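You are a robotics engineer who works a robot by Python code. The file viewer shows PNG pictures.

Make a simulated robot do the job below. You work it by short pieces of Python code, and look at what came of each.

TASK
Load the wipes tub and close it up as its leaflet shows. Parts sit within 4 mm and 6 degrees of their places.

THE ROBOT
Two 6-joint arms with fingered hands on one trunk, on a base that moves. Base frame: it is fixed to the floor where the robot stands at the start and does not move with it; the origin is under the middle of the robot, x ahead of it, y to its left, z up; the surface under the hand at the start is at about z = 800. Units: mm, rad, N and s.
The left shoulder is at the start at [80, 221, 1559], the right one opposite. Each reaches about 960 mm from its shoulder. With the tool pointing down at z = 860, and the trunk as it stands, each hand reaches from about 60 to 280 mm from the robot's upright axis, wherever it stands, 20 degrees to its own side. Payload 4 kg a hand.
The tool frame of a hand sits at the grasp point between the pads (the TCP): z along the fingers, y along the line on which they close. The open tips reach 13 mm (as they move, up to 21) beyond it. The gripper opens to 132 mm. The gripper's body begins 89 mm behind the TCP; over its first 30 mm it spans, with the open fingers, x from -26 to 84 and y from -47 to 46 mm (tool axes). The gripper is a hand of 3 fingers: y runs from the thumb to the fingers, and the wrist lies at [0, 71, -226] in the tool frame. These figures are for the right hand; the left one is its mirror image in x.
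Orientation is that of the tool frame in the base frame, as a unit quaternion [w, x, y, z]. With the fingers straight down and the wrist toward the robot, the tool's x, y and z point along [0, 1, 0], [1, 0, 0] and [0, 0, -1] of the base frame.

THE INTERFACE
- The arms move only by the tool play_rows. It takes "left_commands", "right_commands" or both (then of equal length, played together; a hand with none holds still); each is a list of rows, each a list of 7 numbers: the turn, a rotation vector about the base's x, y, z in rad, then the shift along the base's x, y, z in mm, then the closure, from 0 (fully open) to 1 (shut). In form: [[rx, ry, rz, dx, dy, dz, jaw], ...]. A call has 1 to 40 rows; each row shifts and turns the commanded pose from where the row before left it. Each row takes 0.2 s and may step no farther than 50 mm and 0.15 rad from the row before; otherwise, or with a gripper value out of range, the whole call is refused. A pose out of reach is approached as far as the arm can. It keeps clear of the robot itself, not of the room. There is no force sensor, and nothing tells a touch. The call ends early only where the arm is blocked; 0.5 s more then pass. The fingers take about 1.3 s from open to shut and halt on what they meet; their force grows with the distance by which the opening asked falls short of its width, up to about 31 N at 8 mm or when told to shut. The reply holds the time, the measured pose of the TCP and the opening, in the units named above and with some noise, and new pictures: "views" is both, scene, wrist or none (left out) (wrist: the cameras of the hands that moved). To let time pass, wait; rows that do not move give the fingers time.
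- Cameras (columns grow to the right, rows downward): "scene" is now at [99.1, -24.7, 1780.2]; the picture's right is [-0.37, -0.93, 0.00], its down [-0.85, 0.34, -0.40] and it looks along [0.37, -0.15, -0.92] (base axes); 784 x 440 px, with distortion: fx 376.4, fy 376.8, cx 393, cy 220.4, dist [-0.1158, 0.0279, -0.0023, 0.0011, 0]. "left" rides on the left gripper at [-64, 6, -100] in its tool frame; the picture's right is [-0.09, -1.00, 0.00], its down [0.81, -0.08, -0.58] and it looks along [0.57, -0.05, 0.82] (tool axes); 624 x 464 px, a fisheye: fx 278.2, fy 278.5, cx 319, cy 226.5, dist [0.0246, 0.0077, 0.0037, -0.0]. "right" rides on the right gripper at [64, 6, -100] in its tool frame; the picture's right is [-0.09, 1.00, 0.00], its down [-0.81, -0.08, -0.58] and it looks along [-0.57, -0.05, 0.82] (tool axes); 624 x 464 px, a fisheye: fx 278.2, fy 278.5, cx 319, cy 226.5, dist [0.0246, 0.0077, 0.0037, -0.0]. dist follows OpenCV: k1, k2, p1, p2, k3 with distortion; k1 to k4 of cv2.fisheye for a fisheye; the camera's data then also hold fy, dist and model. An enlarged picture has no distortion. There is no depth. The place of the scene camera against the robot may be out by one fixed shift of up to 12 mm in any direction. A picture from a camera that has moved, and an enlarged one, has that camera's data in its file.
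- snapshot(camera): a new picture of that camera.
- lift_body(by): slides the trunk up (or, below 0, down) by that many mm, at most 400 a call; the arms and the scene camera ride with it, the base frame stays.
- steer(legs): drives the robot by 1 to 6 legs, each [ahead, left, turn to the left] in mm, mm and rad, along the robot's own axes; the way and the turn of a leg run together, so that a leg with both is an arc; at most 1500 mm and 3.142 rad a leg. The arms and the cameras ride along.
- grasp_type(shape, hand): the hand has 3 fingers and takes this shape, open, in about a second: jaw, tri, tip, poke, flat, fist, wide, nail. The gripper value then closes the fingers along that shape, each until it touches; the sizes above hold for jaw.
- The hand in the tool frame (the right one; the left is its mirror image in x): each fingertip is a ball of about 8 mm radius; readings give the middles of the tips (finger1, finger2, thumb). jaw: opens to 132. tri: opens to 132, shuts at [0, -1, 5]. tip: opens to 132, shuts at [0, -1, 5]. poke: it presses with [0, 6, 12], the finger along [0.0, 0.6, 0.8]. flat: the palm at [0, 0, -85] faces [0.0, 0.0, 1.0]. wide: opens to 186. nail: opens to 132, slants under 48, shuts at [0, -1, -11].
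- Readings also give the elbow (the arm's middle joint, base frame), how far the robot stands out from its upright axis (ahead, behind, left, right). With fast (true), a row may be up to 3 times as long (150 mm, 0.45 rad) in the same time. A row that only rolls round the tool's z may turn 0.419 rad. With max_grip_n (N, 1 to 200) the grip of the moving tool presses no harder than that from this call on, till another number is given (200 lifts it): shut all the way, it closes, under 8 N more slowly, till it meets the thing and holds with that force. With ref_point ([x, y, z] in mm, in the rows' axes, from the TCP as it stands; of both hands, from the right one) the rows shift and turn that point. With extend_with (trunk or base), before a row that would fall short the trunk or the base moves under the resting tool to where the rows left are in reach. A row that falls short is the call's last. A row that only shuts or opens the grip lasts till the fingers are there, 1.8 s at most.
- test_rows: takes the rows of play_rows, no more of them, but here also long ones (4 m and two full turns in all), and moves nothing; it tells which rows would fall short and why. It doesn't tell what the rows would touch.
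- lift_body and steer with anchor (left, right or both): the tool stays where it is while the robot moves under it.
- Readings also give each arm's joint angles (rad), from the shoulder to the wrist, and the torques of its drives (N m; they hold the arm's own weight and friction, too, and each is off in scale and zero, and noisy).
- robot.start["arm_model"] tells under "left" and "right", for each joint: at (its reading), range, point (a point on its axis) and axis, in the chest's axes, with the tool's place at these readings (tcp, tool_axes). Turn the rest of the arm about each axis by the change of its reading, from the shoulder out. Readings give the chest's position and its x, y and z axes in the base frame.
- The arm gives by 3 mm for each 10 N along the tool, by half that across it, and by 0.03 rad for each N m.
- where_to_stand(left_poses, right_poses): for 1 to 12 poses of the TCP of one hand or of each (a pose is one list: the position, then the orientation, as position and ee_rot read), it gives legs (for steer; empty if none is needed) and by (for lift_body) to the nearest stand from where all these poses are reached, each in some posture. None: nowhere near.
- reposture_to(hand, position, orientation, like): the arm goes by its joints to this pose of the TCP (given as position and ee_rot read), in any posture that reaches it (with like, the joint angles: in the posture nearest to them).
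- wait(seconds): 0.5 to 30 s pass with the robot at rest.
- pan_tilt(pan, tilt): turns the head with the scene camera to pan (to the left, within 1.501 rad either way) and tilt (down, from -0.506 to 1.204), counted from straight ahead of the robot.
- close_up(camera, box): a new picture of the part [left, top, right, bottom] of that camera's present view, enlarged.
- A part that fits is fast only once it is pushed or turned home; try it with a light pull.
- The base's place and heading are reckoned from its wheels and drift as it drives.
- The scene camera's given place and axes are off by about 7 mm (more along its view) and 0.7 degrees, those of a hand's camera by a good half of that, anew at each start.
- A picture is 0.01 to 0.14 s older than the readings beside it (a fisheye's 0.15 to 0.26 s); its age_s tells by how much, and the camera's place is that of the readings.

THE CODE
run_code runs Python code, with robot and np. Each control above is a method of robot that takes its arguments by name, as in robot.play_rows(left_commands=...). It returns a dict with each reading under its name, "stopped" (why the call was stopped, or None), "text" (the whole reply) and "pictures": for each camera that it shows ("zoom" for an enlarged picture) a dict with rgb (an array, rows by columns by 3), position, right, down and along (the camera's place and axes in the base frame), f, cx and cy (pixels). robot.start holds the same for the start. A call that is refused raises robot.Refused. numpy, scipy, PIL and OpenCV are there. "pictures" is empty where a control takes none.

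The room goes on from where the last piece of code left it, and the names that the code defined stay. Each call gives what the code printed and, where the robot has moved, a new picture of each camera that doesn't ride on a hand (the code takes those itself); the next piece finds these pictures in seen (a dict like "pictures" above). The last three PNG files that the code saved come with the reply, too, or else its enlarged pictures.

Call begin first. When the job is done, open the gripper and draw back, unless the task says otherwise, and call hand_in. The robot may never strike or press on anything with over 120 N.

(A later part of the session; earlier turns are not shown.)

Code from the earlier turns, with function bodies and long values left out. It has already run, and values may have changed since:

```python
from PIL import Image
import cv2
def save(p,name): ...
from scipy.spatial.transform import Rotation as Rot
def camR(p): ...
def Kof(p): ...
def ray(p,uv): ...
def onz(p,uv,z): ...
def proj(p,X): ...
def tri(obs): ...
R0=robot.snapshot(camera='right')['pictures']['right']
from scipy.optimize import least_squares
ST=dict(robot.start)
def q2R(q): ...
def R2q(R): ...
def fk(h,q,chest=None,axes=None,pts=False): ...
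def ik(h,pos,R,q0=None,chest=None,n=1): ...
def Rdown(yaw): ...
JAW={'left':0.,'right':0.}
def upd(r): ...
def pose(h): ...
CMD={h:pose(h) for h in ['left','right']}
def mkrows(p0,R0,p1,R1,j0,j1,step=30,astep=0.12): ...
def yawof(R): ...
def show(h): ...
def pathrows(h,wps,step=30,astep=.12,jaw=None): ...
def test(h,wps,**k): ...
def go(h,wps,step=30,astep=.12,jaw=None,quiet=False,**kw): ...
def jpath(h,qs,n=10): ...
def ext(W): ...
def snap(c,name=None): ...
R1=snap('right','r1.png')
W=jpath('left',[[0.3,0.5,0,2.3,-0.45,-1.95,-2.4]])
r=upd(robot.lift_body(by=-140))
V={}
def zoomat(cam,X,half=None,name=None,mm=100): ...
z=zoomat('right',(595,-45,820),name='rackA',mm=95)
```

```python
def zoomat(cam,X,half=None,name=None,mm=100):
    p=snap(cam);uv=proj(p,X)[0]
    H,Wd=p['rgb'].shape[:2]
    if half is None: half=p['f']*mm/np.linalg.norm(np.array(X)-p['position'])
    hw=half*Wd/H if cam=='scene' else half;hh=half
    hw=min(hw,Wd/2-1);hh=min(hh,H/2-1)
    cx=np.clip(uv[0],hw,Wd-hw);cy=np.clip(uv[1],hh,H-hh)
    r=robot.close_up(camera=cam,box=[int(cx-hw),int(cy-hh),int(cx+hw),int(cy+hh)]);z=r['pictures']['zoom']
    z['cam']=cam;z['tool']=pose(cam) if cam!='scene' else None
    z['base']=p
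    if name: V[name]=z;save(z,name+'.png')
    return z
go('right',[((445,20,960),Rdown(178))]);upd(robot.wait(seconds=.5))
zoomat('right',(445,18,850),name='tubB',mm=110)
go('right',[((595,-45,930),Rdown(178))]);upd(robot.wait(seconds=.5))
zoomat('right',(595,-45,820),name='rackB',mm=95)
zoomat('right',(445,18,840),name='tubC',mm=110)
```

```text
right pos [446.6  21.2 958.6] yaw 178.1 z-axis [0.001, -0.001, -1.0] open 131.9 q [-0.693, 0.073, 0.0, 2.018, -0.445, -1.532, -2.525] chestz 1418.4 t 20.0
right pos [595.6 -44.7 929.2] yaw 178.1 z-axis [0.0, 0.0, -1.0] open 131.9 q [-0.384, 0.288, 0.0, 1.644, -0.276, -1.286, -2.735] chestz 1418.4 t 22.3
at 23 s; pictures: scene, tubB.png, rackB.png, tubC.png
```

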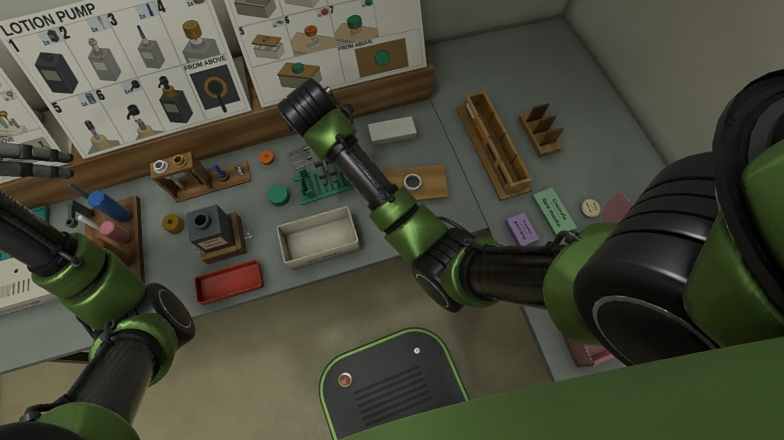

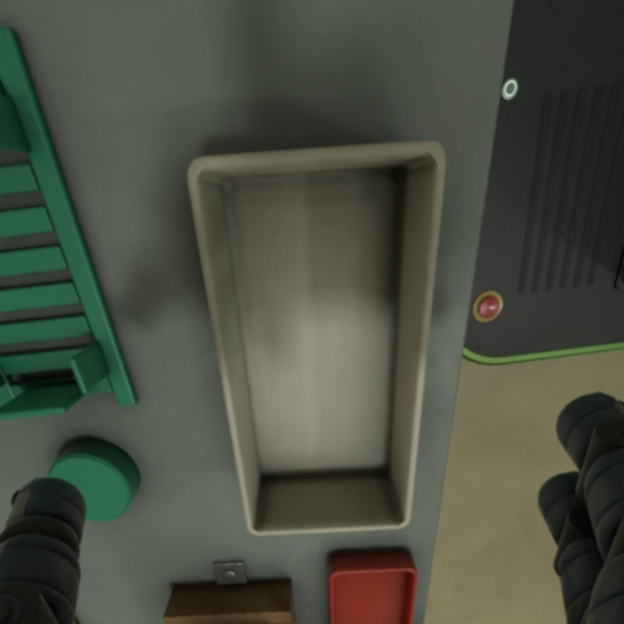

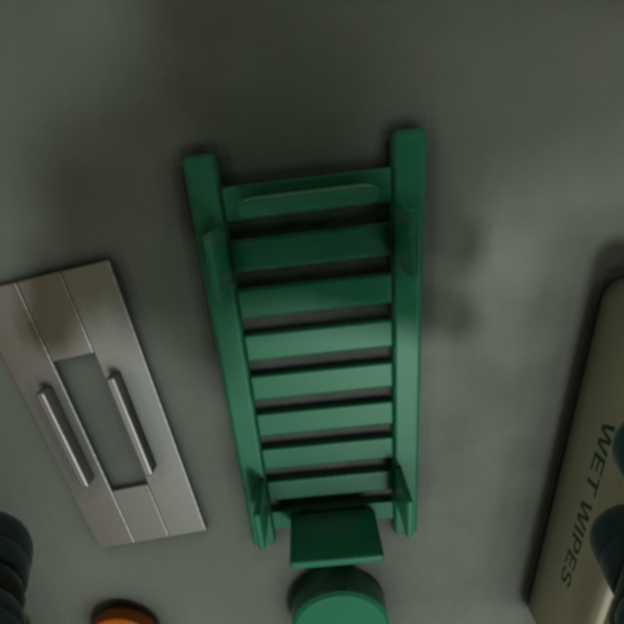

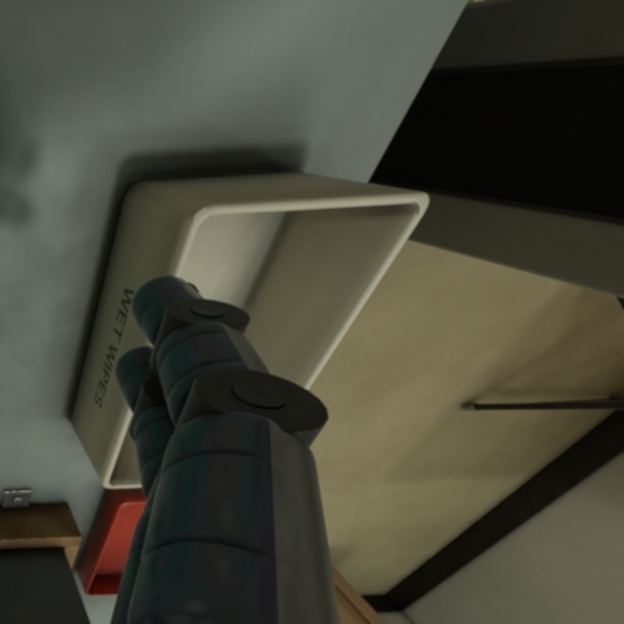

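```python
test('right',[((570,-45,930),Rdown(105))])
go('right',[((570,-45,930),Rdown(105))]);upd(robot.wait(seconds=.5))
zoomat('right',(595,-45,820),name='rackC',mm=95)
zoomat('right',(697,-37,805),name='plateA',mm=75)
zoomat('right',(665,-240,815),name='wipesA',mm=80)
```

```text
every row is in reach
right fingertips at the last pose, as now bent (base frame): [[540.0, 24.0, 924.0], [564.0, 30.0, 924.0], [590.0, -117.0, 925.0]]
right pos [570.4 -42.7 930.1] yaw 104.7 z-axis [0.002, 0.0, -1.0] open 131.9 q [-0.482, 0.429, 0.0, 1.436, -0.737, -1.934, -1.595] chestz 1419.0 t 25.5
at 26 s; pictures: scene, rackC.png, plateA.png, wipesA.png
```

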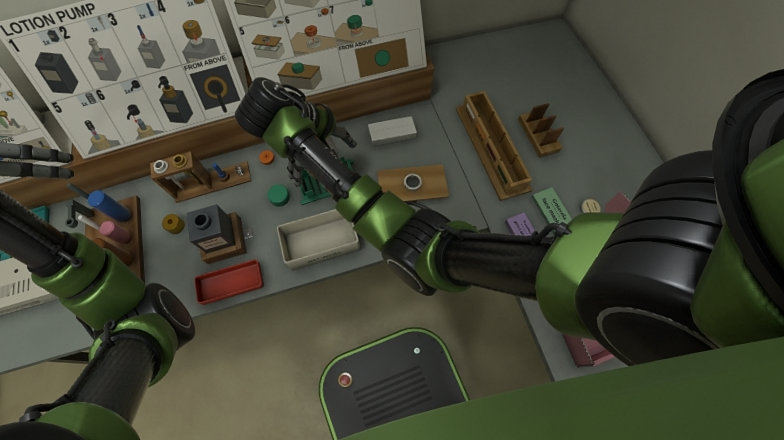

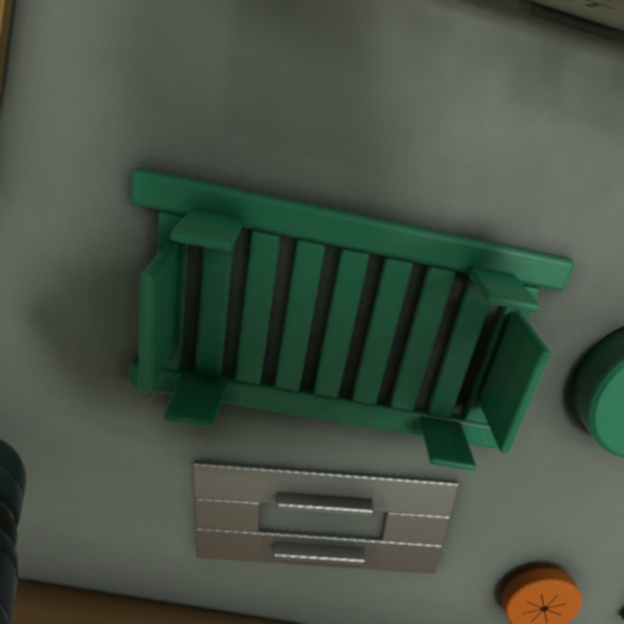

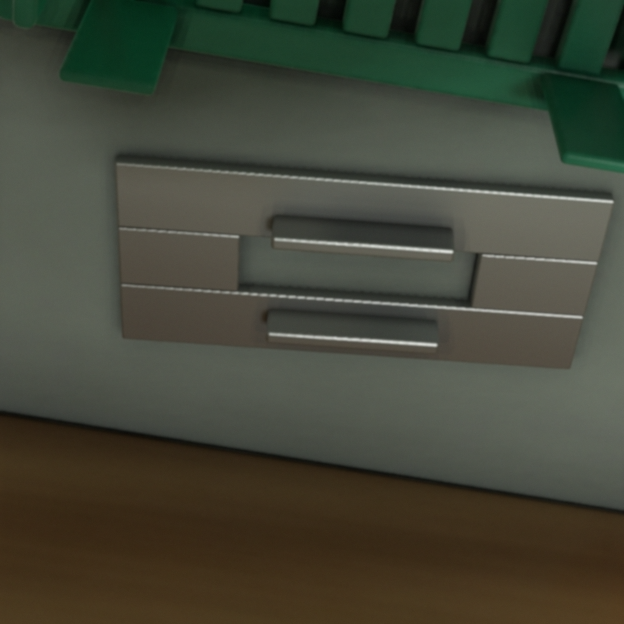

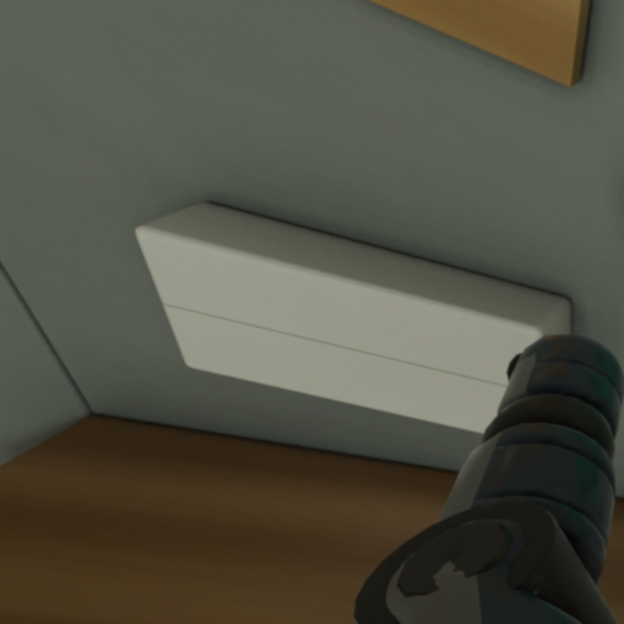

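```python
go('right',[((520,-230,930),Rdown(150))]);upd(robot.wait(seconds=.5))
zoomat('right',(510,-230,810),name='lidA',mm=115)
zoomat('right',(665,-240,815),name='wipesB',mm=85)
go('right',[((650,-240,930),Rdown(160))]);upd(robot.wait(seconds=.5))
zoomat('right',(665,-240,815),name='wipesC',mm=85)
V['c']=snap('right')
```

```text
right pos [ 520.8 -230.4  929.5] yaw 150.0 z-axis [0.007, -0.0, -1.0] open 131.9 q [-0.07, 0.033, 0.0, 1.972, -0.374, -1.401, -2.599] chestz 1420.6 t 28.0
right pos [ 650.3 -239.2  929. ] yaw 160.0 z-axis [-0.003, 0.0, -1.0] open 131.9 q [-0.01, 0.353, 0.0, 1.548, -0.241, -1.243, -2.784] chestz 1420.6 t 30.2
at 31 s; pictures: scene, lidA.png, wipesB.png, wipesC.png
```

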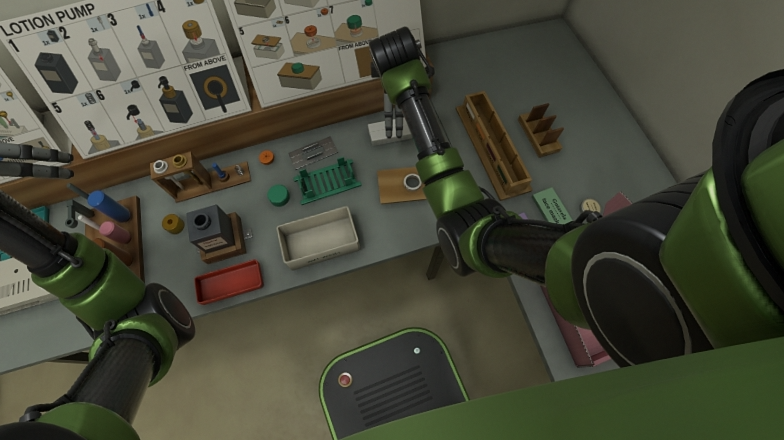

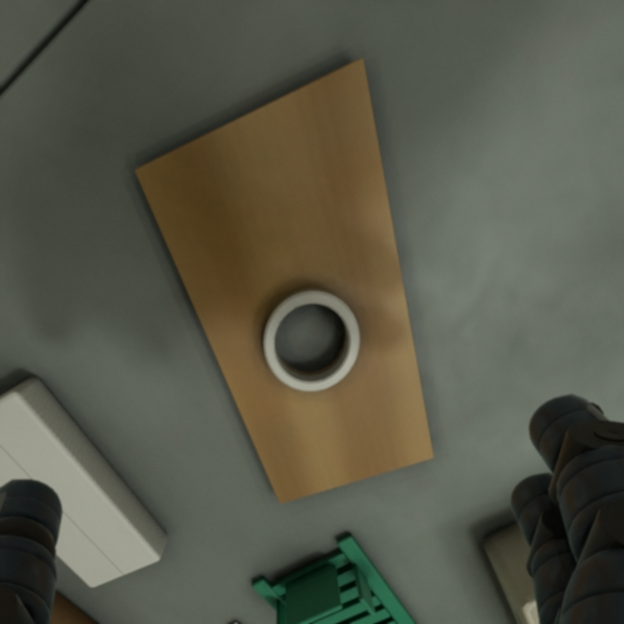

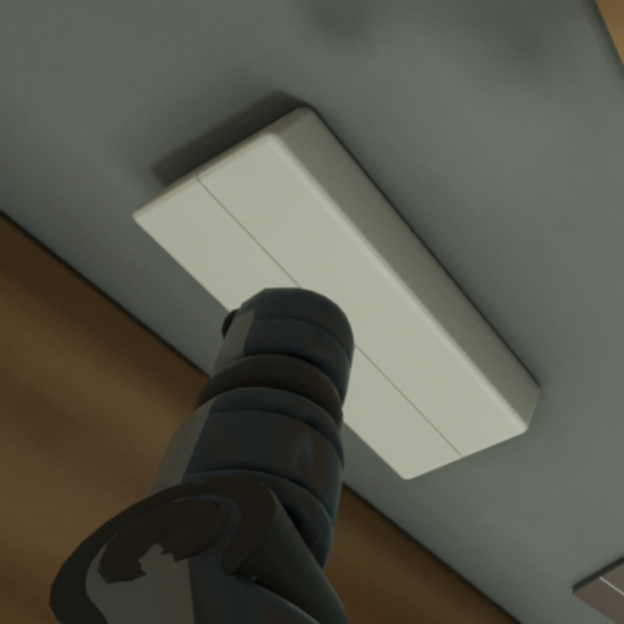

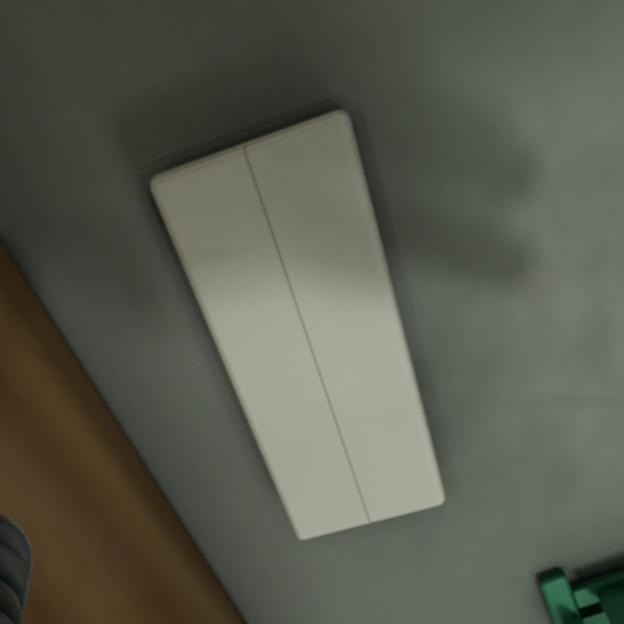

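```python
zoomat('right',(510,-230,810),name='lidB',mm=115)
go('right',[((670,-40,930),Rdown(178))]);upd(robot.wait(seconds=.5))
zoomat('right',(697,-37,805),name='plateB',mm=80)
zoomat('right',(660,80,810),name='capA',mm=100)
```

```text
right pos [671.9 -38.  928.2] yaw 178.1 z-axis [-0.003, 0.0, -1.0] open 131.9 q [-0.342, 0.487, 0.0, 1.34, -0.26, -1.176, -2.744] chestz 1419.3 t 32.7
at 33 s; pictures: scene, lidB.png, plateB.png, capA.png
```

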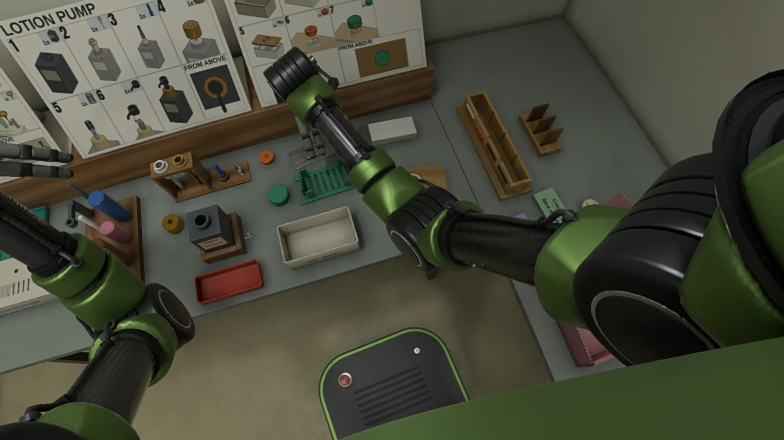

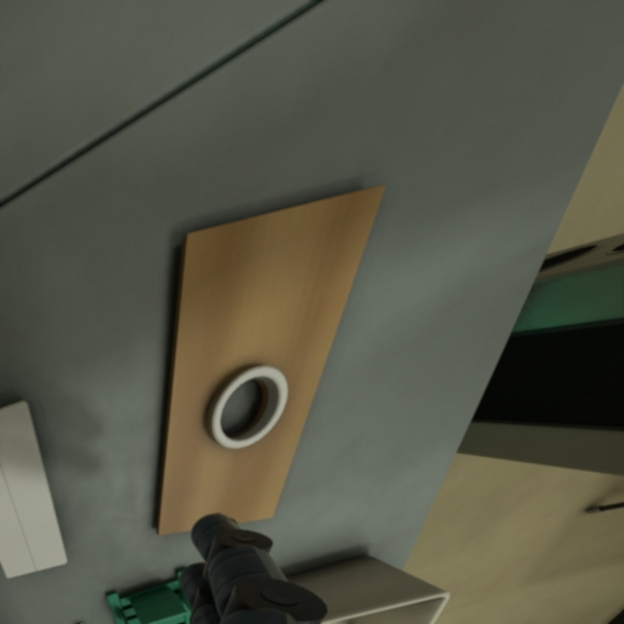

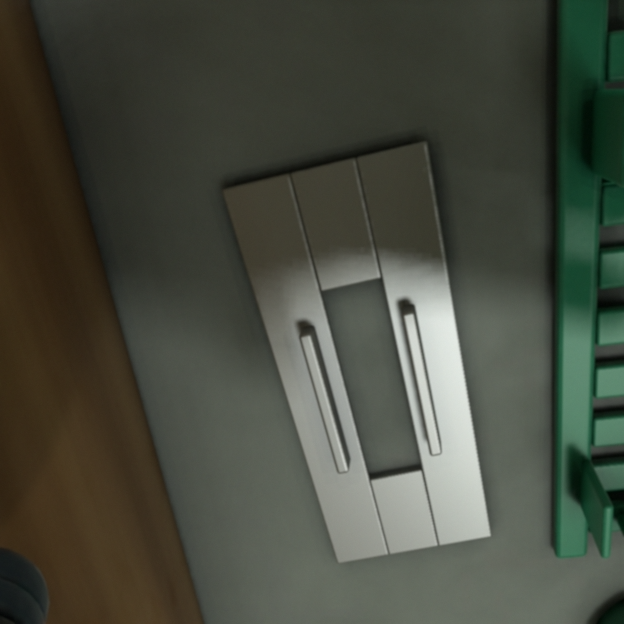

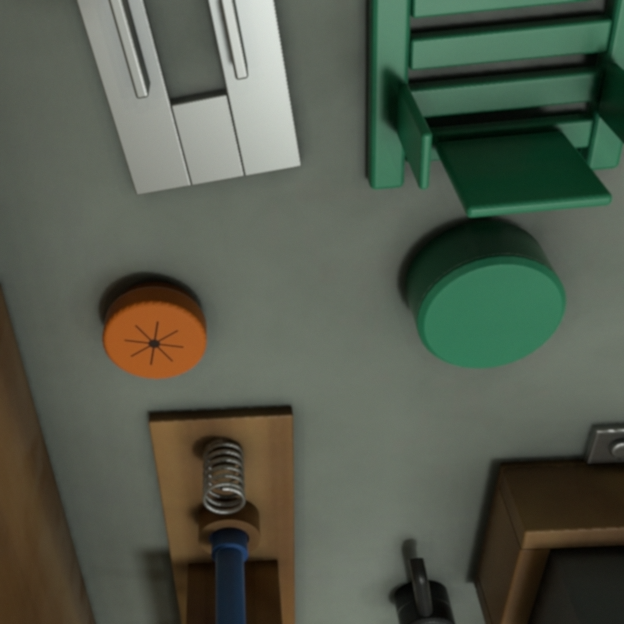

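```python
R0['tool']=(np.array(robot.start['right_position']),q2R(robot.start['right_ee_rot']));V['R0']=R0
R1['tool']=(np.array([519.2,-151,998.8]),Rdown(110.1));V['R1']=R1
OBS={
'plateB':dict(P1=(224,189),P2=(428,142),P3=(490,537),P4=(338,562),S1=(322,291),S2=(381,277),S3=(421,470),S4=(371,479),Na=(408,314),Nb=(436,454),Fa=(305,336),Fb=(343,471)),
'capA':dict(P3=(300,166),P4=(137,194),Vc=(154,344),Nb=(241,77),Fb=(141,96),S3=(227,94),S4=(171,104)),
'plateA':dict(P2=(117,162),P3=(612,200),P4=(572,368),P1=(123,338),S2=(239,236),S3=(481,256),S4=(473,307),S1=(238,292),Na=(273,243),Nb=(452,255),Fa=(269,338),Fb=(437,347)),
'rackC':dict(P2=(194,463),P3=(458,484),P4=(435,573),P1=(197,557),Vc=(544,608)),
'rackB':dict(P2=(109,261),P3=(205,529),P4=(101,546)),
'rackA':dict(P1=(129,271),P2=(227,250),P3=(339,430),L4=(343,50),L3=(576,87)),
'lidA':dict(L1=(135,171),L2=(363,58),L3=(433,458),L4=(281,502)),
'lidB':dict(L1=(187,234),L2=(384,186),L3=(273,517),L4=(160,534)),
'wipesA':dict(L4=(572,86),Wa=(163,303),W2=(135,229),W1=(187,365),W3=(540,330)),
'wipesB':dict(Wa=(197,176),Wb=(463,457),W1=(132,215),W2=(273,133),W3=(528,431),W4=(407,480),P2=(575,590)),
'wipesC':dict(Wa=(245,148),Wb=(370,522),W1=(149,180),W2=(347,108),W3=(446,503),W4=(299,541)),
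'R0':dict(L3=(168,61),L4=(274,68),L1=(259,235)),
'R1':dict(L2=(194,12),L3=(340,86),L4=(296,155),L1=(164,90)),
}
def corr(p,c,d=None):
    q=dict(p);R=camR(p);pos=np.array(p['position'],float)+R@c[:3];R=R@Rot.from_rotvec(c[3:6]).as_matrix()
    if d is not None: pos=pos+d[:3];R=Rot.from_rotvec(d[3:6]).as_matrix()@R
    q['position']=pos;q['right'],q['down'],q['along']=R.T;return q
def BA(OBS,verbose=True):
    views=list(OBS);names=sorted({n for v in OBS.values() for n in v})
    names=[n for n in names if sum(n in OBS[v] for v in views)>1]
    X0=np.array([tri([(V[v],OBS[v][n]) for v in views if n in OBS[v]])[0] for n in names])
    nv=len(views)
    def f(x):
        c=x[:6];D=x[6:6+6*nv].reshape(nv,6);X=x[6+6*nv:].reshape(-1,3);res=[c[:3]/3,c[3:]/.006,(D[:,:3]/.5).ravel(),(D[:,3:]/.002).ravel()]
        for i,v in enumerate(views):
            p=corr(V[v],c,D[i]);ns=[n for n in OBS[v] if n in names]
            res.append((proj(p,X[[names.index(n) for n in ns]])-np.array([OBS[v][n] for n in ns])).ravel()/1.5)
        return np.concatenate(res)
    s=least_squares(f,np.r_[np.zeros(6+6*nv),X0.ravel()],loss='soft_l1',x_scale='jac')
    x=s.x;cov=np.linalg.inv(s.jac.T@s.jac);sd=np.sqrt(np.diag(cov))
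    c=x[:6];D=x[6:6+6*nv].reshape(nv,6);X=dict(zip(names,x[6+6*nv:].reshape(-1,3)))
    if verbose:
        print('cal',c[:3],np.degrees(c[3:]),'sd',sd[:3],np.degrees(sd[3:6]),'rms',np.sqrt(np.mean(s.fun**2)))
        for n in names: print(n,X[n])
        for i,v in enumerate(views): print(v,D[i,:3],np.degrees(D[i,3:]))
    return c,dict(zip(views,D)),X
CAL,DV,X=BA(OBS)
```

```text
cal [0.43 0.8  0.31] [-0.02 -0.06 -0.05] sd [0.99 1.99 2.57] [0.24 0.19 0.18] rms 4.1798603177279885
Fa [702.54 -48.55 815.51]
Fb [699.87  -6.34 814.  ]
L1 [ 525.34 -324.12  809.74]
L2 [ 436.54 -299.51  808.31]
L3 [ 481.87 -138.37  809.8 ]
L4 [ 569.61 -162.96  809.99]
Na [673.09 -50.81 815.3 ]
Nb [670.17  -8.63 814.49]
P1 [717.42 -85.78 805.93]
P2 [662.91 -89.35 805.89]
P3 [655.08  28.23 804.68]
P4 [709.58  32.41 804.43]
S1 [696.79 -57.78 806.32]
S2 [679.72 -59.22 805.65]
S3 [675.58   0.08 805.98]
S4 [692.82   1.78 804.83]
Vc [712.68  87.45 817.01]
W1 [ 683.43 -304.67  825.44]
W2 [ 629.62 -296.1   825.21]
W3 [ 648.34 -179.36  824.45]
W4 [ 702.97 -186.96  823.29]
Wa [ 657.06 -300.26  825.77]
Wb [ 675.58 -184.09  825.12]
plateB [ 0.11 -0.24 -0.01] [-0.05 -0.03  0.02]
capA [ 0.02 -0.09 -0.12] [-0.04 -0.01 -0.  ]
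plateA [0.12 0.1  0.11] [ 0.03 -0.02 -0.03]
rackC [0.07 0.08 0.15] [ 0.03 -0.04  0.01]
rackB [-0.21 -0.17 -0.15] [-0.05  0.05  0.01]
rackA [0.04 0.03 0.24] [ 0.03 -0.09  0.01]
lidA [-0.06  0.03  0.06] [ 0.02  0.   -0.02]
lidB [0.27 0.1  0.03] [ 0.03 -0.04 -0.01]
wipesA [-0.45  0.06 -0.21] [ 0.06  0.12 -0.1 ]
wipesB [-0.19 -0.14  0.02] [-0.11  0.04  0.09]
wipesC [ 0.14  0.21 -0.2 ] [ 0.02 -0.01 -0.01]
R0 [-0.21 -0.1   0.03] [-0.03  0.04 -0.01]
R1 [0.26 0.12 0.05] [ 0.03 -0.09  0.03]
at 33 s; pictures: none, as the robot has not moved
```

```python
del OBS['wipesB']['P2']
OBS['rackB'].update(K1=(184,158),K2=(425,129),K3=(416,531),K4=(254,545),Eap=(238,208),Eam=(378,192),Ebp=(291,564),Ebm=(384,558))
OBS['rackC'].update(K2=(133,172),K3=(574,262),Eam=(145,273),Eap=(143,390),Ebm=(548,353),Ebp=(505,451),T2a=(171,237),T2b=(234,248),T1a=(165,419),T1b=(215,423),T4a=(431,463),T4b=(475,468))
OBS['rackA'].update(K1=(267,190),K2=(438,171),K3=(503,431),Eap=(281,249),Eam=(374,240),Ebp=(384,467),Ebm=(453,463),T2a=(409,250),T2b=(419,282),T1a=(266,262),T1b=(285,294),T4a=(351,433),T4b=(361,453))
OBS['capA'].update(K4=(372,187),Ebp=(468,214),Ebm=(611,201),T4a=(425,135),T4b=(424,187))
OBS['plateB'].update(K4=(556,556))
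OBS['tubB']=dict(U1=(186,158),U2=(446,141),U3=(410,529),U4=(249,535),K3=(136,403))
OBS['tubA']=dict(U1=(188,184),U2=(434,172),U3=(373,452),U4=(202,458),K3=(77,308))
OBS['tubC']=dict(U1=(193,207),U2=(433,192),U4=(102,490))
CAL,DV,X=BA(OBS)
def rect(ns):
    P=np.array([X[n] for n in ns]);c=P.mean(0);L=(P[2]+P[3]-P[0]-P[1])/2;Wd=(P[0]+P[3]-P[1]-P[2])/2
    print(ns,'c',c,'L %.1f W %.1f'%(np.linalg.norm(L),np.linalg.norm(Wd)),'ang',np.degrees(np.arctan2(-L[0],L[1])).round(2),np.degrees(np.arctan2(Wd[1],Wd[0])).round(2))
for k in 'PLWKU': rect([k+str(i) for i in (1,2,3,4)])
rect(['Eap','Eam','Ebm','Ebp']);rect(['Fa','Na','Nb','Fb'])
```

```text
cal [ 0.07 -0.14 -0.31] [-0.25 -0.04 -0.03] sd [0.78 1.88 2.52] [0.21 0.15 0.14] rms 0.4506915301123237
Eam [569.13 -99.57 846.73]
Eap [ 608.67 -100.8   845.81]
Ebm [573.34  27.09 845.4 ]
Ebp [611.87  26.19 844.81]
Fa [702.89 -48.67 815.04]
Fb [700.24  -6.25 813.57]
K1 [ 628.02 -115.64  806.77]
K2 [ 549.15 -113.23  806.27]
K3 [553.5   41.16 805.91]
K4 [632.86  38.04 807.29]
L1 [ 525.44 -324.46  809.63]
L2 [ 436.6  -299.86  808.04]
L3 [ 481.92 -138.76  810.21]
L4 [ 569.7  -163.26  810.51]
Na [673.34 -50.93 814.71]
Nb [670.42  -8.52 813.95]
P1 [717.75 -86.03 805.55]
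P2 [663.17 -89.64 804.88]
P3 [655.3   28.44 804.28]
P4 [710.02  32.66 804.06]
S1 [697.12 -57.92 805.82]
S2 [679.99 -59.35 805.07]
S3 [675.85   0.23 805.48]
S4 [693.17   1.93 804.39]
T1a [620.49 -94.36 841.98]
T1b [621.94 -77.57 837.84]
T2a [558.   -92.63 844.35]
T2b [560.28 -75.36 837.53]
T4a [623.29   2.47 840.97]
T4b [623.23  18.92 840.46]
U1 [480.46 -59.63 860.36]
U2 [390.08 -53.08 860.88]
U3 [401.15 113.79 861.2 ]
U4 [491.92 105.86 862.62]
Vc [713.2   88.05 816.77]
W1 [ 683.5  -304.98  826.37]
W2 [ 629.85 -296.41  825.95]
W3 [ 648.63 -179.78  825.41]
W4 [ 702.83 -187.77  825.12]
Wa [ 657.2  -300.57  826.6 ]
Wb [ 675.61 -184.85  826.78]
plateB [ 0.11 -0.29  0.08] [-0.04 -0.03  0.03]
capA [ 0.04 -0.07 -0.1 ] [-0.04  0.   -0.03]
plateA [-0.02  0.18  0.01] [ 0.06  0.02 -0.03]
rackC [-0.1   0.18  0.16] [0.05 0.01 0.  ]
rackB [-0.26 -0.11 -0.75] [-0.1   0.04  0.01]
rackA [ 0.04 -0.09  0.07] [ 0.   -0.04  0.03]
lidA [-0.06  0.03  0.05] [ 0.01  0.   -0.02]
lidB [0.23 0.08 0.04] [ 0.03 -0.03 -0.01]
wipesA [-0.3   0.02 -0.07] [ 0.03  0.06 -0.09]
wipesB [ 0.03 -0.14  0.09] [-0.04 -0.02  0.01]
wipesC [ 0.22  0.24 -0.08] [ 0.04 -0.03 -0.01]
R0 [-0.19 -0.18  0.02] [-0.05  0.04 -0.  ]
R1 [0.26 0.1  0.05] [ 0.02 -0.09  0.03]
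tubB [0.43 0.22 0.06] [ 0.04 -0.07  0.01]
tubA [-0.18  0.03  0.13] [0.06 0.02 0.04]
tubC [-0.2  -0.2  -0.09] [-0.07  0.02  0.01]
['P1', 'P2', 'P3', 'P4'] c [686.56 -28.64 804.69] L 118.6 W 54.8 ang 3.77 4.1
['L1', 'L2', 'L3', 'L4'] c [ 503.41 -231.59  809.6 ] L 167.3 W 91.7 ang -15.53 -15.54
['W1', 'W2', 'W3', 'W4'] c [ 666.2  -242.23  825.71] L 118.5 W 54.6 ang -9.26 -8.73
['K1', 'K2', 'K3', 'K4'] c [590.88 -37.42 806.56] L 154.1 W 79.2 ang -1.71 -2.0
['U1', 'U2', 'U3', 'U4'] c [440.9   26.74 861.27] L 166.6 W 90.9 ang -3.88 -4.57
['Eap', 'Eam', 'Ebm', 'Ebp'] c [590.75 -36.78 845.69] L 126.9 W 39.1 ang -1.67 -1.56
['Fa', 'Na', 'Nb', 'Fb'] c [686.73 -28.59 814.32] L 42.5 W 29.8 ang 3.76 4.37
at 33 s; pictures: none, as the robot has not moved
```

```python
def grip(h,j,n=2,**kw):
    r=upd(robot.play_rows(**{h+'_commands':[[0,0,0,0,0,0,j]]*n},**kw));JAW[h]=j
    print('jaw',j,'open',ST[h+'_opening'],ST[h+'_fingertips']);return r
def planeimg(p,O,u,v,W,H,s):
    # image of the plane O+a*u+b*v, a in W range, b in H range, s px/mm
    a=np.arange(W[0],W[1],1/s);b=np.arange(H[0],H[1],1/s);A,B=np.meshgrid(a,b)
    P=O+A[...,None]*u+B[...,None]*v
    uv=proj(p,P.reshape(-1,3)).reshape(*A.shape,2).astype(np.float32)
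    return cv2.remap(p['rgb'],uv[...,0],uv[...,1],cv2.INTER_CUBIC)
def grid(im,W,H,s,st=10,gam=1.):
    im=(255*(im/255.)**gam).astype(np.uint8);im=np.ascontiguousarray(im);o=im.copy()
    for a in range(int(np.ceil(W[0]/st))*st,int(W[1]),st):
        x=int(round((a-W[0])*s));cv2.line(o,(x,0),(x,im.shape[0]),(255,255,0) if a else (255,0,0),1)
    for b in range(int(np.ceil(H[0]/st))*st,int(H[1]),st):
        y=int(round((b-H[0])*s));cv2.line(o,(0,y),(im.shape[1],y),(255,255,0) if b else (255,0,0),1)
    im=cv2.addWeighted(im,.75,o,.25,0)
    for a in range(int(np.ceil(W[0]/st/2))*st*2,int(W[1]),st*2): cv2.putText(im,str(a),(int((a-W[0])*s)+1,10),0,.35,(255,255,255),1)
    for b in range(int(np.ceil(H[0]/st/2))*st*2,int(H[1]),st*2): cv2.putText(im,str(b),(0,int((b-H[0])*s)-1),0,.35,(255,255,255),1)
    return im
def prof():
    upd(robot.wait(seconds=.5));p=snap('right');t,R=pose('right');W=(-100,100);H=(-70,25)
    a=planeimg(p,t,R[:,1],R[:,2],(-100,0),H,3);b=planeimg(p,t+12*R[:,0],R[:,1],R[:,2],(0,100),H,3)
    return grid(np.hstack([a,b]),W,H,3,gam=.6)
go('right',[((520,-100,980),Rdown(178))])
ims=[]
for j in [0,.3,.55,.72,1.0]:
    grip('right',j);ims.append(prof())
ims.append(np.zeros_like(ims[0]))
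Image.fromarray(np.vstack([np.hstack(ims[i:i+2]) for i in (0,2,4)])).save('prof.png')
```

```text
right pos [521.2 -98.8 978.6] yaw 178.1 z-axis [-0.001, 0.001, -1.0] open 131.9 q [-0.323, 0.112, 0.0, 2.033, -0.229, -1.48, -2.84] chestz 1419.4 t 35.0
jaw 0 open 131.9 [[12.7, 74.0, 4.8], [-11.8, 73.7, 4.6], [0.1, -75.5, 4.9]]
jaw 0.3 open 91.4 [[12.2, 54.6, 4.6], [-11.4, 54.7, 4.6], [0.1, -54.6, 4.4]]
jaw 0.55 open 58.9 [[12.1, 37.2, 4.8], [-11.6, 37.2, 5.1], [-0.1, -39.0, 3.8]]
jaw 0.72 open 35.7 [[11.8, 25.4, 5.6], [-12.0, 25.5, 5.3], [0.6, -27.5, 3.0]]
jaw 1.0 open 0.1 [[11.9, 2.4, 2.6], [-11.4, 1.6, 2.6], [0.1, 3.7, -0.3]]
at 44 s; pictures: scene, prof.png
```

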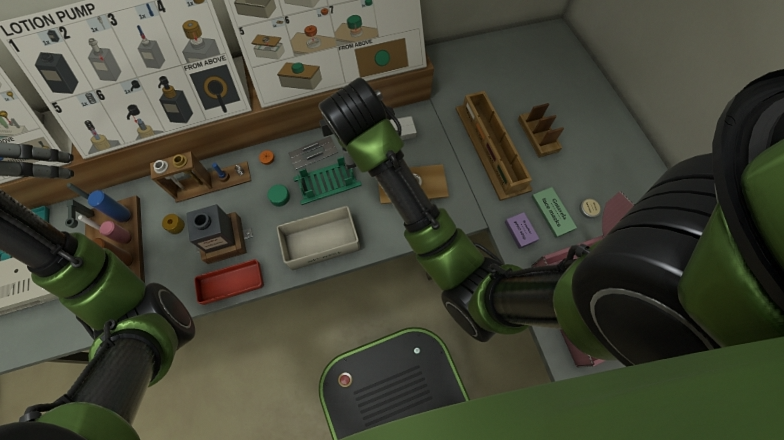

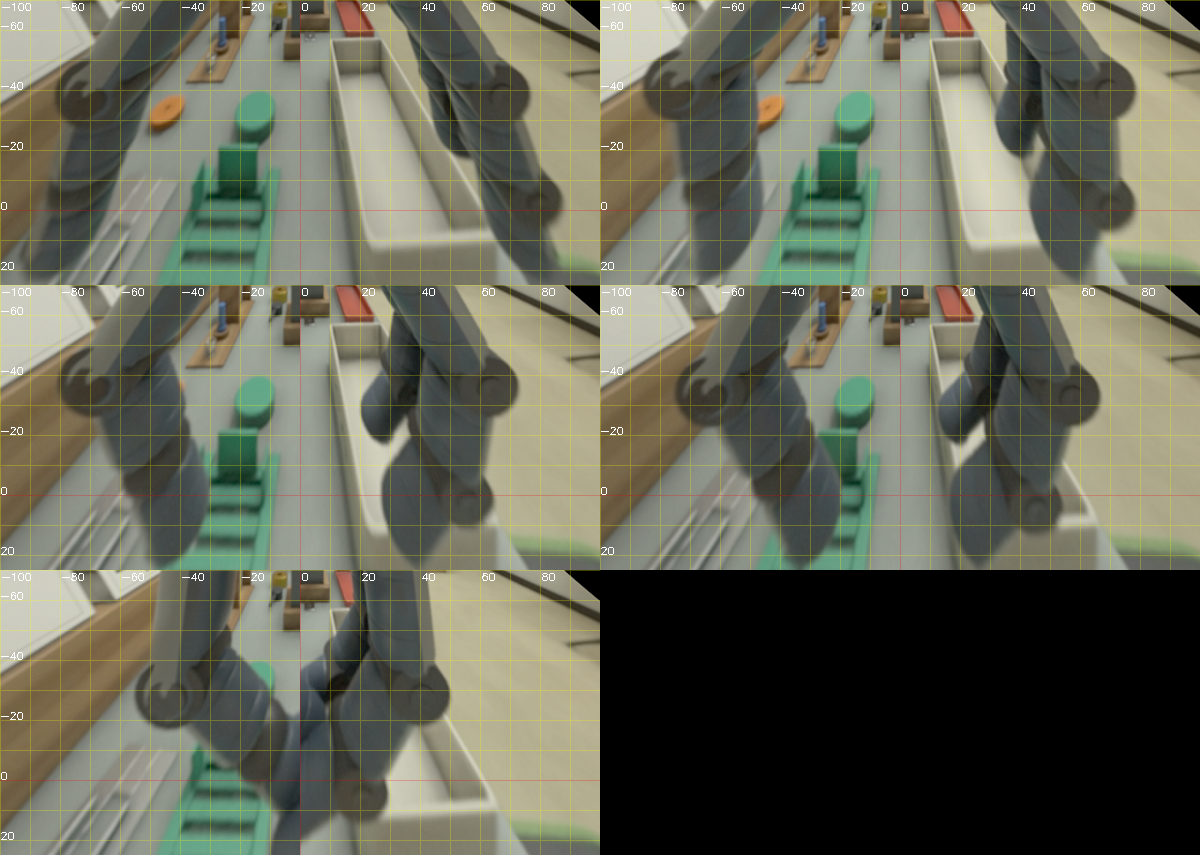

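```python
grip('right',.55)
Sp=np.array(seen['scene']['position']);print(Sp)
P=np.array([470,-30,1200.]);d=(P-Sp)/np.linalg.norm(P-Sp)
e1=np.cross([0,0,1],d);e1/=np.linalg.norm(e1);e2=np.cross(d,e1)
q0=np.array(ST['right_joint angles']);C=[]
for sg in (1,-1):
    for a in range(0,360,20):
        z=np.cos(np.radians(a))*e1+np.sin(np.radians(a))*e2;x=sg*d;R=np.array([x,np.cross(z,x),z]).T
        q,e=ik('right',P,R)
        if e<1: C.append((np.abs(q-q0).max(),q,sg,a,z))
for c in sorted(C,key=lambda c:c[0])[:6]: print(c)
```

```text
jaw 0.55 open 59.9 [[12.2, 38.1, 5.0], [-11.4, 38.1, 5.2], [0.4, -39.5, 4.3]]
[  96.4  -23.8 1640.5]
(np.float64(1.7597211870931257), array([-0.81,  0.63,  0.  ,  1.26, -1.99, -2.01, -2.94]), -1, 200, array([-0.28, -0.94, -0.22]))
(np.float64(1.8487296428379967), array([-0.88,  0.46,  0.  ,  1.38, -2.08, -1.75, -2.95]), -1, 180, array([-0.02, -1.  ,  0.  ]))
(np.float64(1.9261016864827631), array([-0.93,  0.26,  0.  ,  1.54, -2.16, -1.46, -2.94]), -1, 160, array([ 0.25, -0.94,  0.22]))
(np.float64(2.0185768549017773), array([-0.27, -0.36,  0.  ,  2.09,  0.09,  0.54, -1.83]), 1, 40, array([0.5 , 0.76, 0.42]))
(np.float64(2.0198393359456546), array([-0.92,  0.05,  0.  ,  1.7 , -2.25, -1.15, -2.88]), -1, 140, array([ 0.48, -0.77,  0.42]))
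(np.float64(2.2173540645700545), array([-0.85, -0.15,  0.  ,  1.85, -2.45, -0.8 , -2.68]), -1, 120, array([ 0.65, -0.51,  0.56]))
at 46 s; pictures: scene
```

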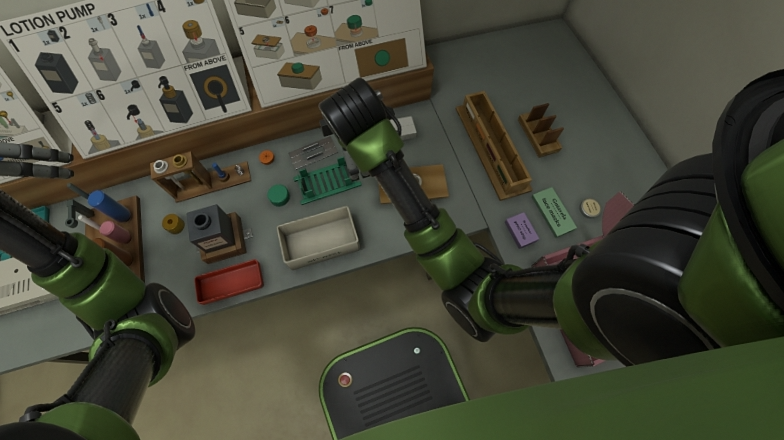

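```python
Rl=Rot.from_rotvec([-np.radians(55),0,0]).as_matrix()@Rdown(180);print(Rl)
for P in [(520,130,1080),(520,130,1020)]:
    print(ik('left',np.array(P),Rl,n=8))
print(ST['left_joint angles'])
```

```text
[[-0.   -1.    0.  ]
 [-0.57  0.   -0.82]
 [ 0.82 -0.   -0.57]]
[array([ 0.25,  0.11,  0.  ,  2.05,  0.88, -1.42, -2.79]), array([ 0.25,  0.11,  0.  ,  2.05, -2.26,  1.42,  0.35])]
[array([ 0.25,  0.04,  0.  ,  1.94,  0.91, -1.31, -2.93]), array([ 0.25,  0.04,  0.  ,  1.94, -2.23,  1.31,  0.21])]
[0.304, 0.497, 0.0, 2.304, -0.445, -1.953, -2.396]
at 46 s; pictures: none, as the robot has not moved
```

```python
QL_PARK=list(ST['left_joint angles'])
q,e=ik('left',np.array([520,130,1080]),Rl,q0=[.25,.11,0,2.05,.88,-1.42,-2.79])
W=jpath('left',[q]);ext(W);test('left',W)
```

```text
[ 559.42  357.94 1189.57] -121 [ 0.37 -0.15 -0.92] [[522.0, 286.0, 1172.0], [607.0, 428.0, 1183.0]]
[ 567.27  322.46 1159.66] -133 [ 0.31 -0.26 -0.91] [[515.0, 259.0, 1146.0], [629.0, 380.0, 1150.0]]
[ 569.09  283.74 1132.72] -145 [ 0.25 -0.38 -0.89] [[505.0, 232.0, 1122.0], [641.0, 327.0, 1120.0]]
[ 565.03  243.34 1110.3 ] -156 [ 0.18 -0.5  -0.85] [[493.0, 204.0, 1102.0], [644.0, 271.0, 1096.0]]
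[ 555.78  203.06 1093.63] -166 [ 0.12 -0.61 -0.78] [[478.0, 175.0, 1087.0], [639.0, 216.0, 1080.0]]
[ 542.45  164.86 1083.5 ] -174 [ 0.06 -0.72 -0.69] [[462.0, 147.0, 1077.0], [627.0, 165.0, 1072.0]]
[ 526.56  130.71 1080.06] -180 [-0.   -0.82 -0.57] [[445.0, 120.0, 1073.0], [611.0, 120.0, 1073.0]]
every row is in reach
left fingertips at the last pose, as now bent (base frame): [[451.0, 132.0, 1066.0], [451.0, 118.0, 1085.0], [600.0, 126.0, 1077.0]]
at 46 s; pictures: scene
```

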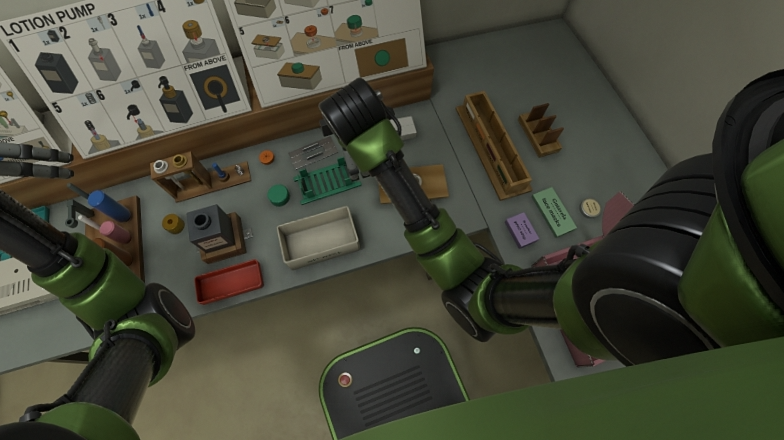

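```python
go('left',W,step=45,astep=.14)
go('right',[((520,-100,1075),Rdown(180))])
def prof():
    upd(robot.wait(seconds=.5));t,R=pose('right');p=zoomat('left',t-20*R[:,2],mm=105);W=(-100,100);H=(-70,25)
    return grid(planeimg(p,t,R[:,1],R[:,2],W,H,3),W,H,3,gam=.6)
ims=[]
for j in [0,.15,.3,.55,.72,.95]:
    grip('right',j);ims.append(prof())
Image.fromarray(np.vstack([np.hstack(ims[i:i+2]) for i in (0,2,4)])).save('prof.png')
```

```text
left pos [ 524.3  130.2 1079.7] yaw -179.9 z-axis [0.003, -0.816, -0.578] open 131.6 q [0.246, 0.108, 0.0, 2.056, 0.881, -1.424, -2.794] chestz 1418.9 t 49.2
right pos [ 520.7  -99.2 1074.1] yaw 180.0 z-axis [0.001, 0.001, -1.0] open 59.7 q [-0.318, 0.264, 0.0, 2.166, -0.204, -1.747, -2.932] chestz 1418.8 t 50.5
jaw 0 open 130.4 [[12.1, 74.8, 4.9], [-12.0, 74.1, 5.8], [-0.1, -74.7, 3.5]]
jaw 0.15 open 111.4 [[11.1, 62.7, 5.1], [-12.5, 63.0, 4.6], [0.1, -64.8, 4.2]]
jaw 0.3 open 91.8 [[12.3, 54.1, 4.9], [-11.5, 53.9, 5.2], [-0.2, -55.2, 4.6]]
jaw 0.55 open 58.6 [[11.7, 37.1, 4.4], [-12.2, 36.6, 5.3], [0.4, -37.7, 3.4]]
jaw 0.72 open 36.1 [[12.2, 26.1, 4.7], [-12.2, 25.6, 4.9], [0.8, -27.2, 3.8]]
jaw 0.95 open 8.5 [[11.9, 11.0, 4.7], [-11.9, 10.8, 5.1], [1.0, -13.1, 4.1]]
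at 63 s; pictures: scene, prof.png
```

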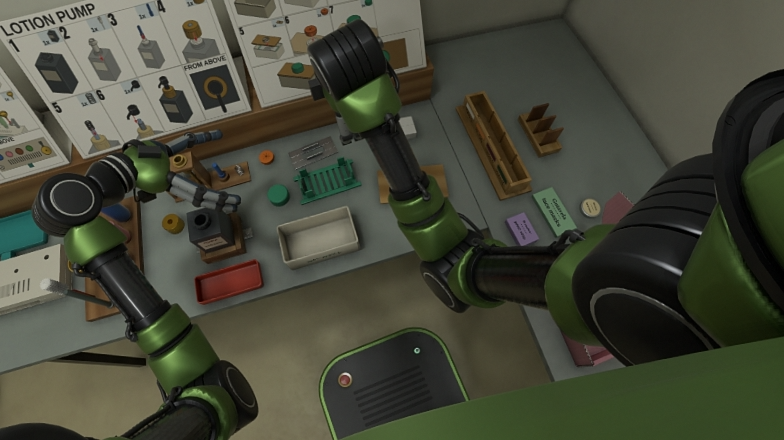

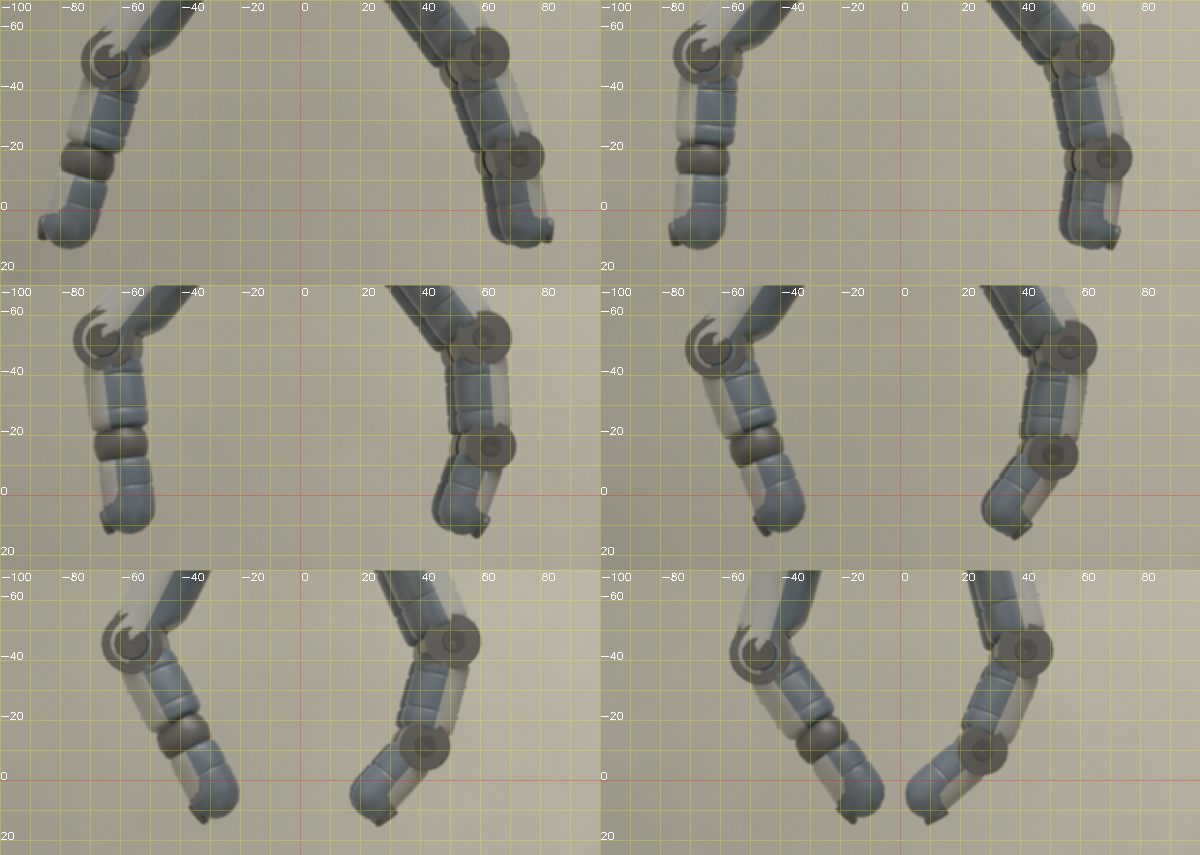

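```python
ims=[]
for sh,js in [('tip',[.3,.58]),('tri',[.3,.58]),('nail',[.58,.75]),('wide',[.5,.7])]:
    upd(robot.grasp_type(shape=sh,hand='right'));print(sh)
    for j in js:
        grip('right',j);im=prof();cv2.putText(im,f"{sh} {j} {ST['right_opening']}",(230,60),0,.5,(0,0,0),1);ims.append(im)
Image.fromarray(np.vstack([np.hstack(ims[i:i+2]) for i in (0,2,4,6)])).save('prof.png')
```

```text
tip
jaw 0.3 open 92.2 [[13.1, 53.6, 5.4], [-12.1, 54.6, 4.6], [-0.5, -55.0, 4.4]]
jaw 0.58 open 55.7 [[12.5, 35.1, 3.8], [-12.0, 35.1, 4.3], [0.1, -36.8, 3.5]]
tri
jaw 0.3 open 91.2 [[11.8, 53.3, 5.0], [-11.6, 53.6, 4.8], [0.5, -55.0, 2.9]]
jaw 0.58 open 53.8 [[13.2, 34.9, 6.8], [-12.5, 35.2, 5.0], [-0.1, -36.0, 4.8]]
nail
jaw 0.58 open 54.8 [[11.6, 34.9, -7.2], [-11.4, 34.8, -5.7], [-0.4, -36.6, -7.0]]
jaw 0.75 open 32.5 [[12.4, 23.8, -11.2], [-11.8, 23.7, -10.9], [0.4, -25.0, -11.7]]
wide
jaw 0.5 open 90.8 [[11.9, 54.5, 4.8], [-11.9, 54.4, 5.1], [-0.4, -55.2, 3.4]]
jaw 0.7 open 56.0 [[12.0, 36.2, 5.6], [-12.1, 35.7, 5.4], [0.1, -36.7, 4.7]]
at 84 s; pictures: scene, prof.png
```

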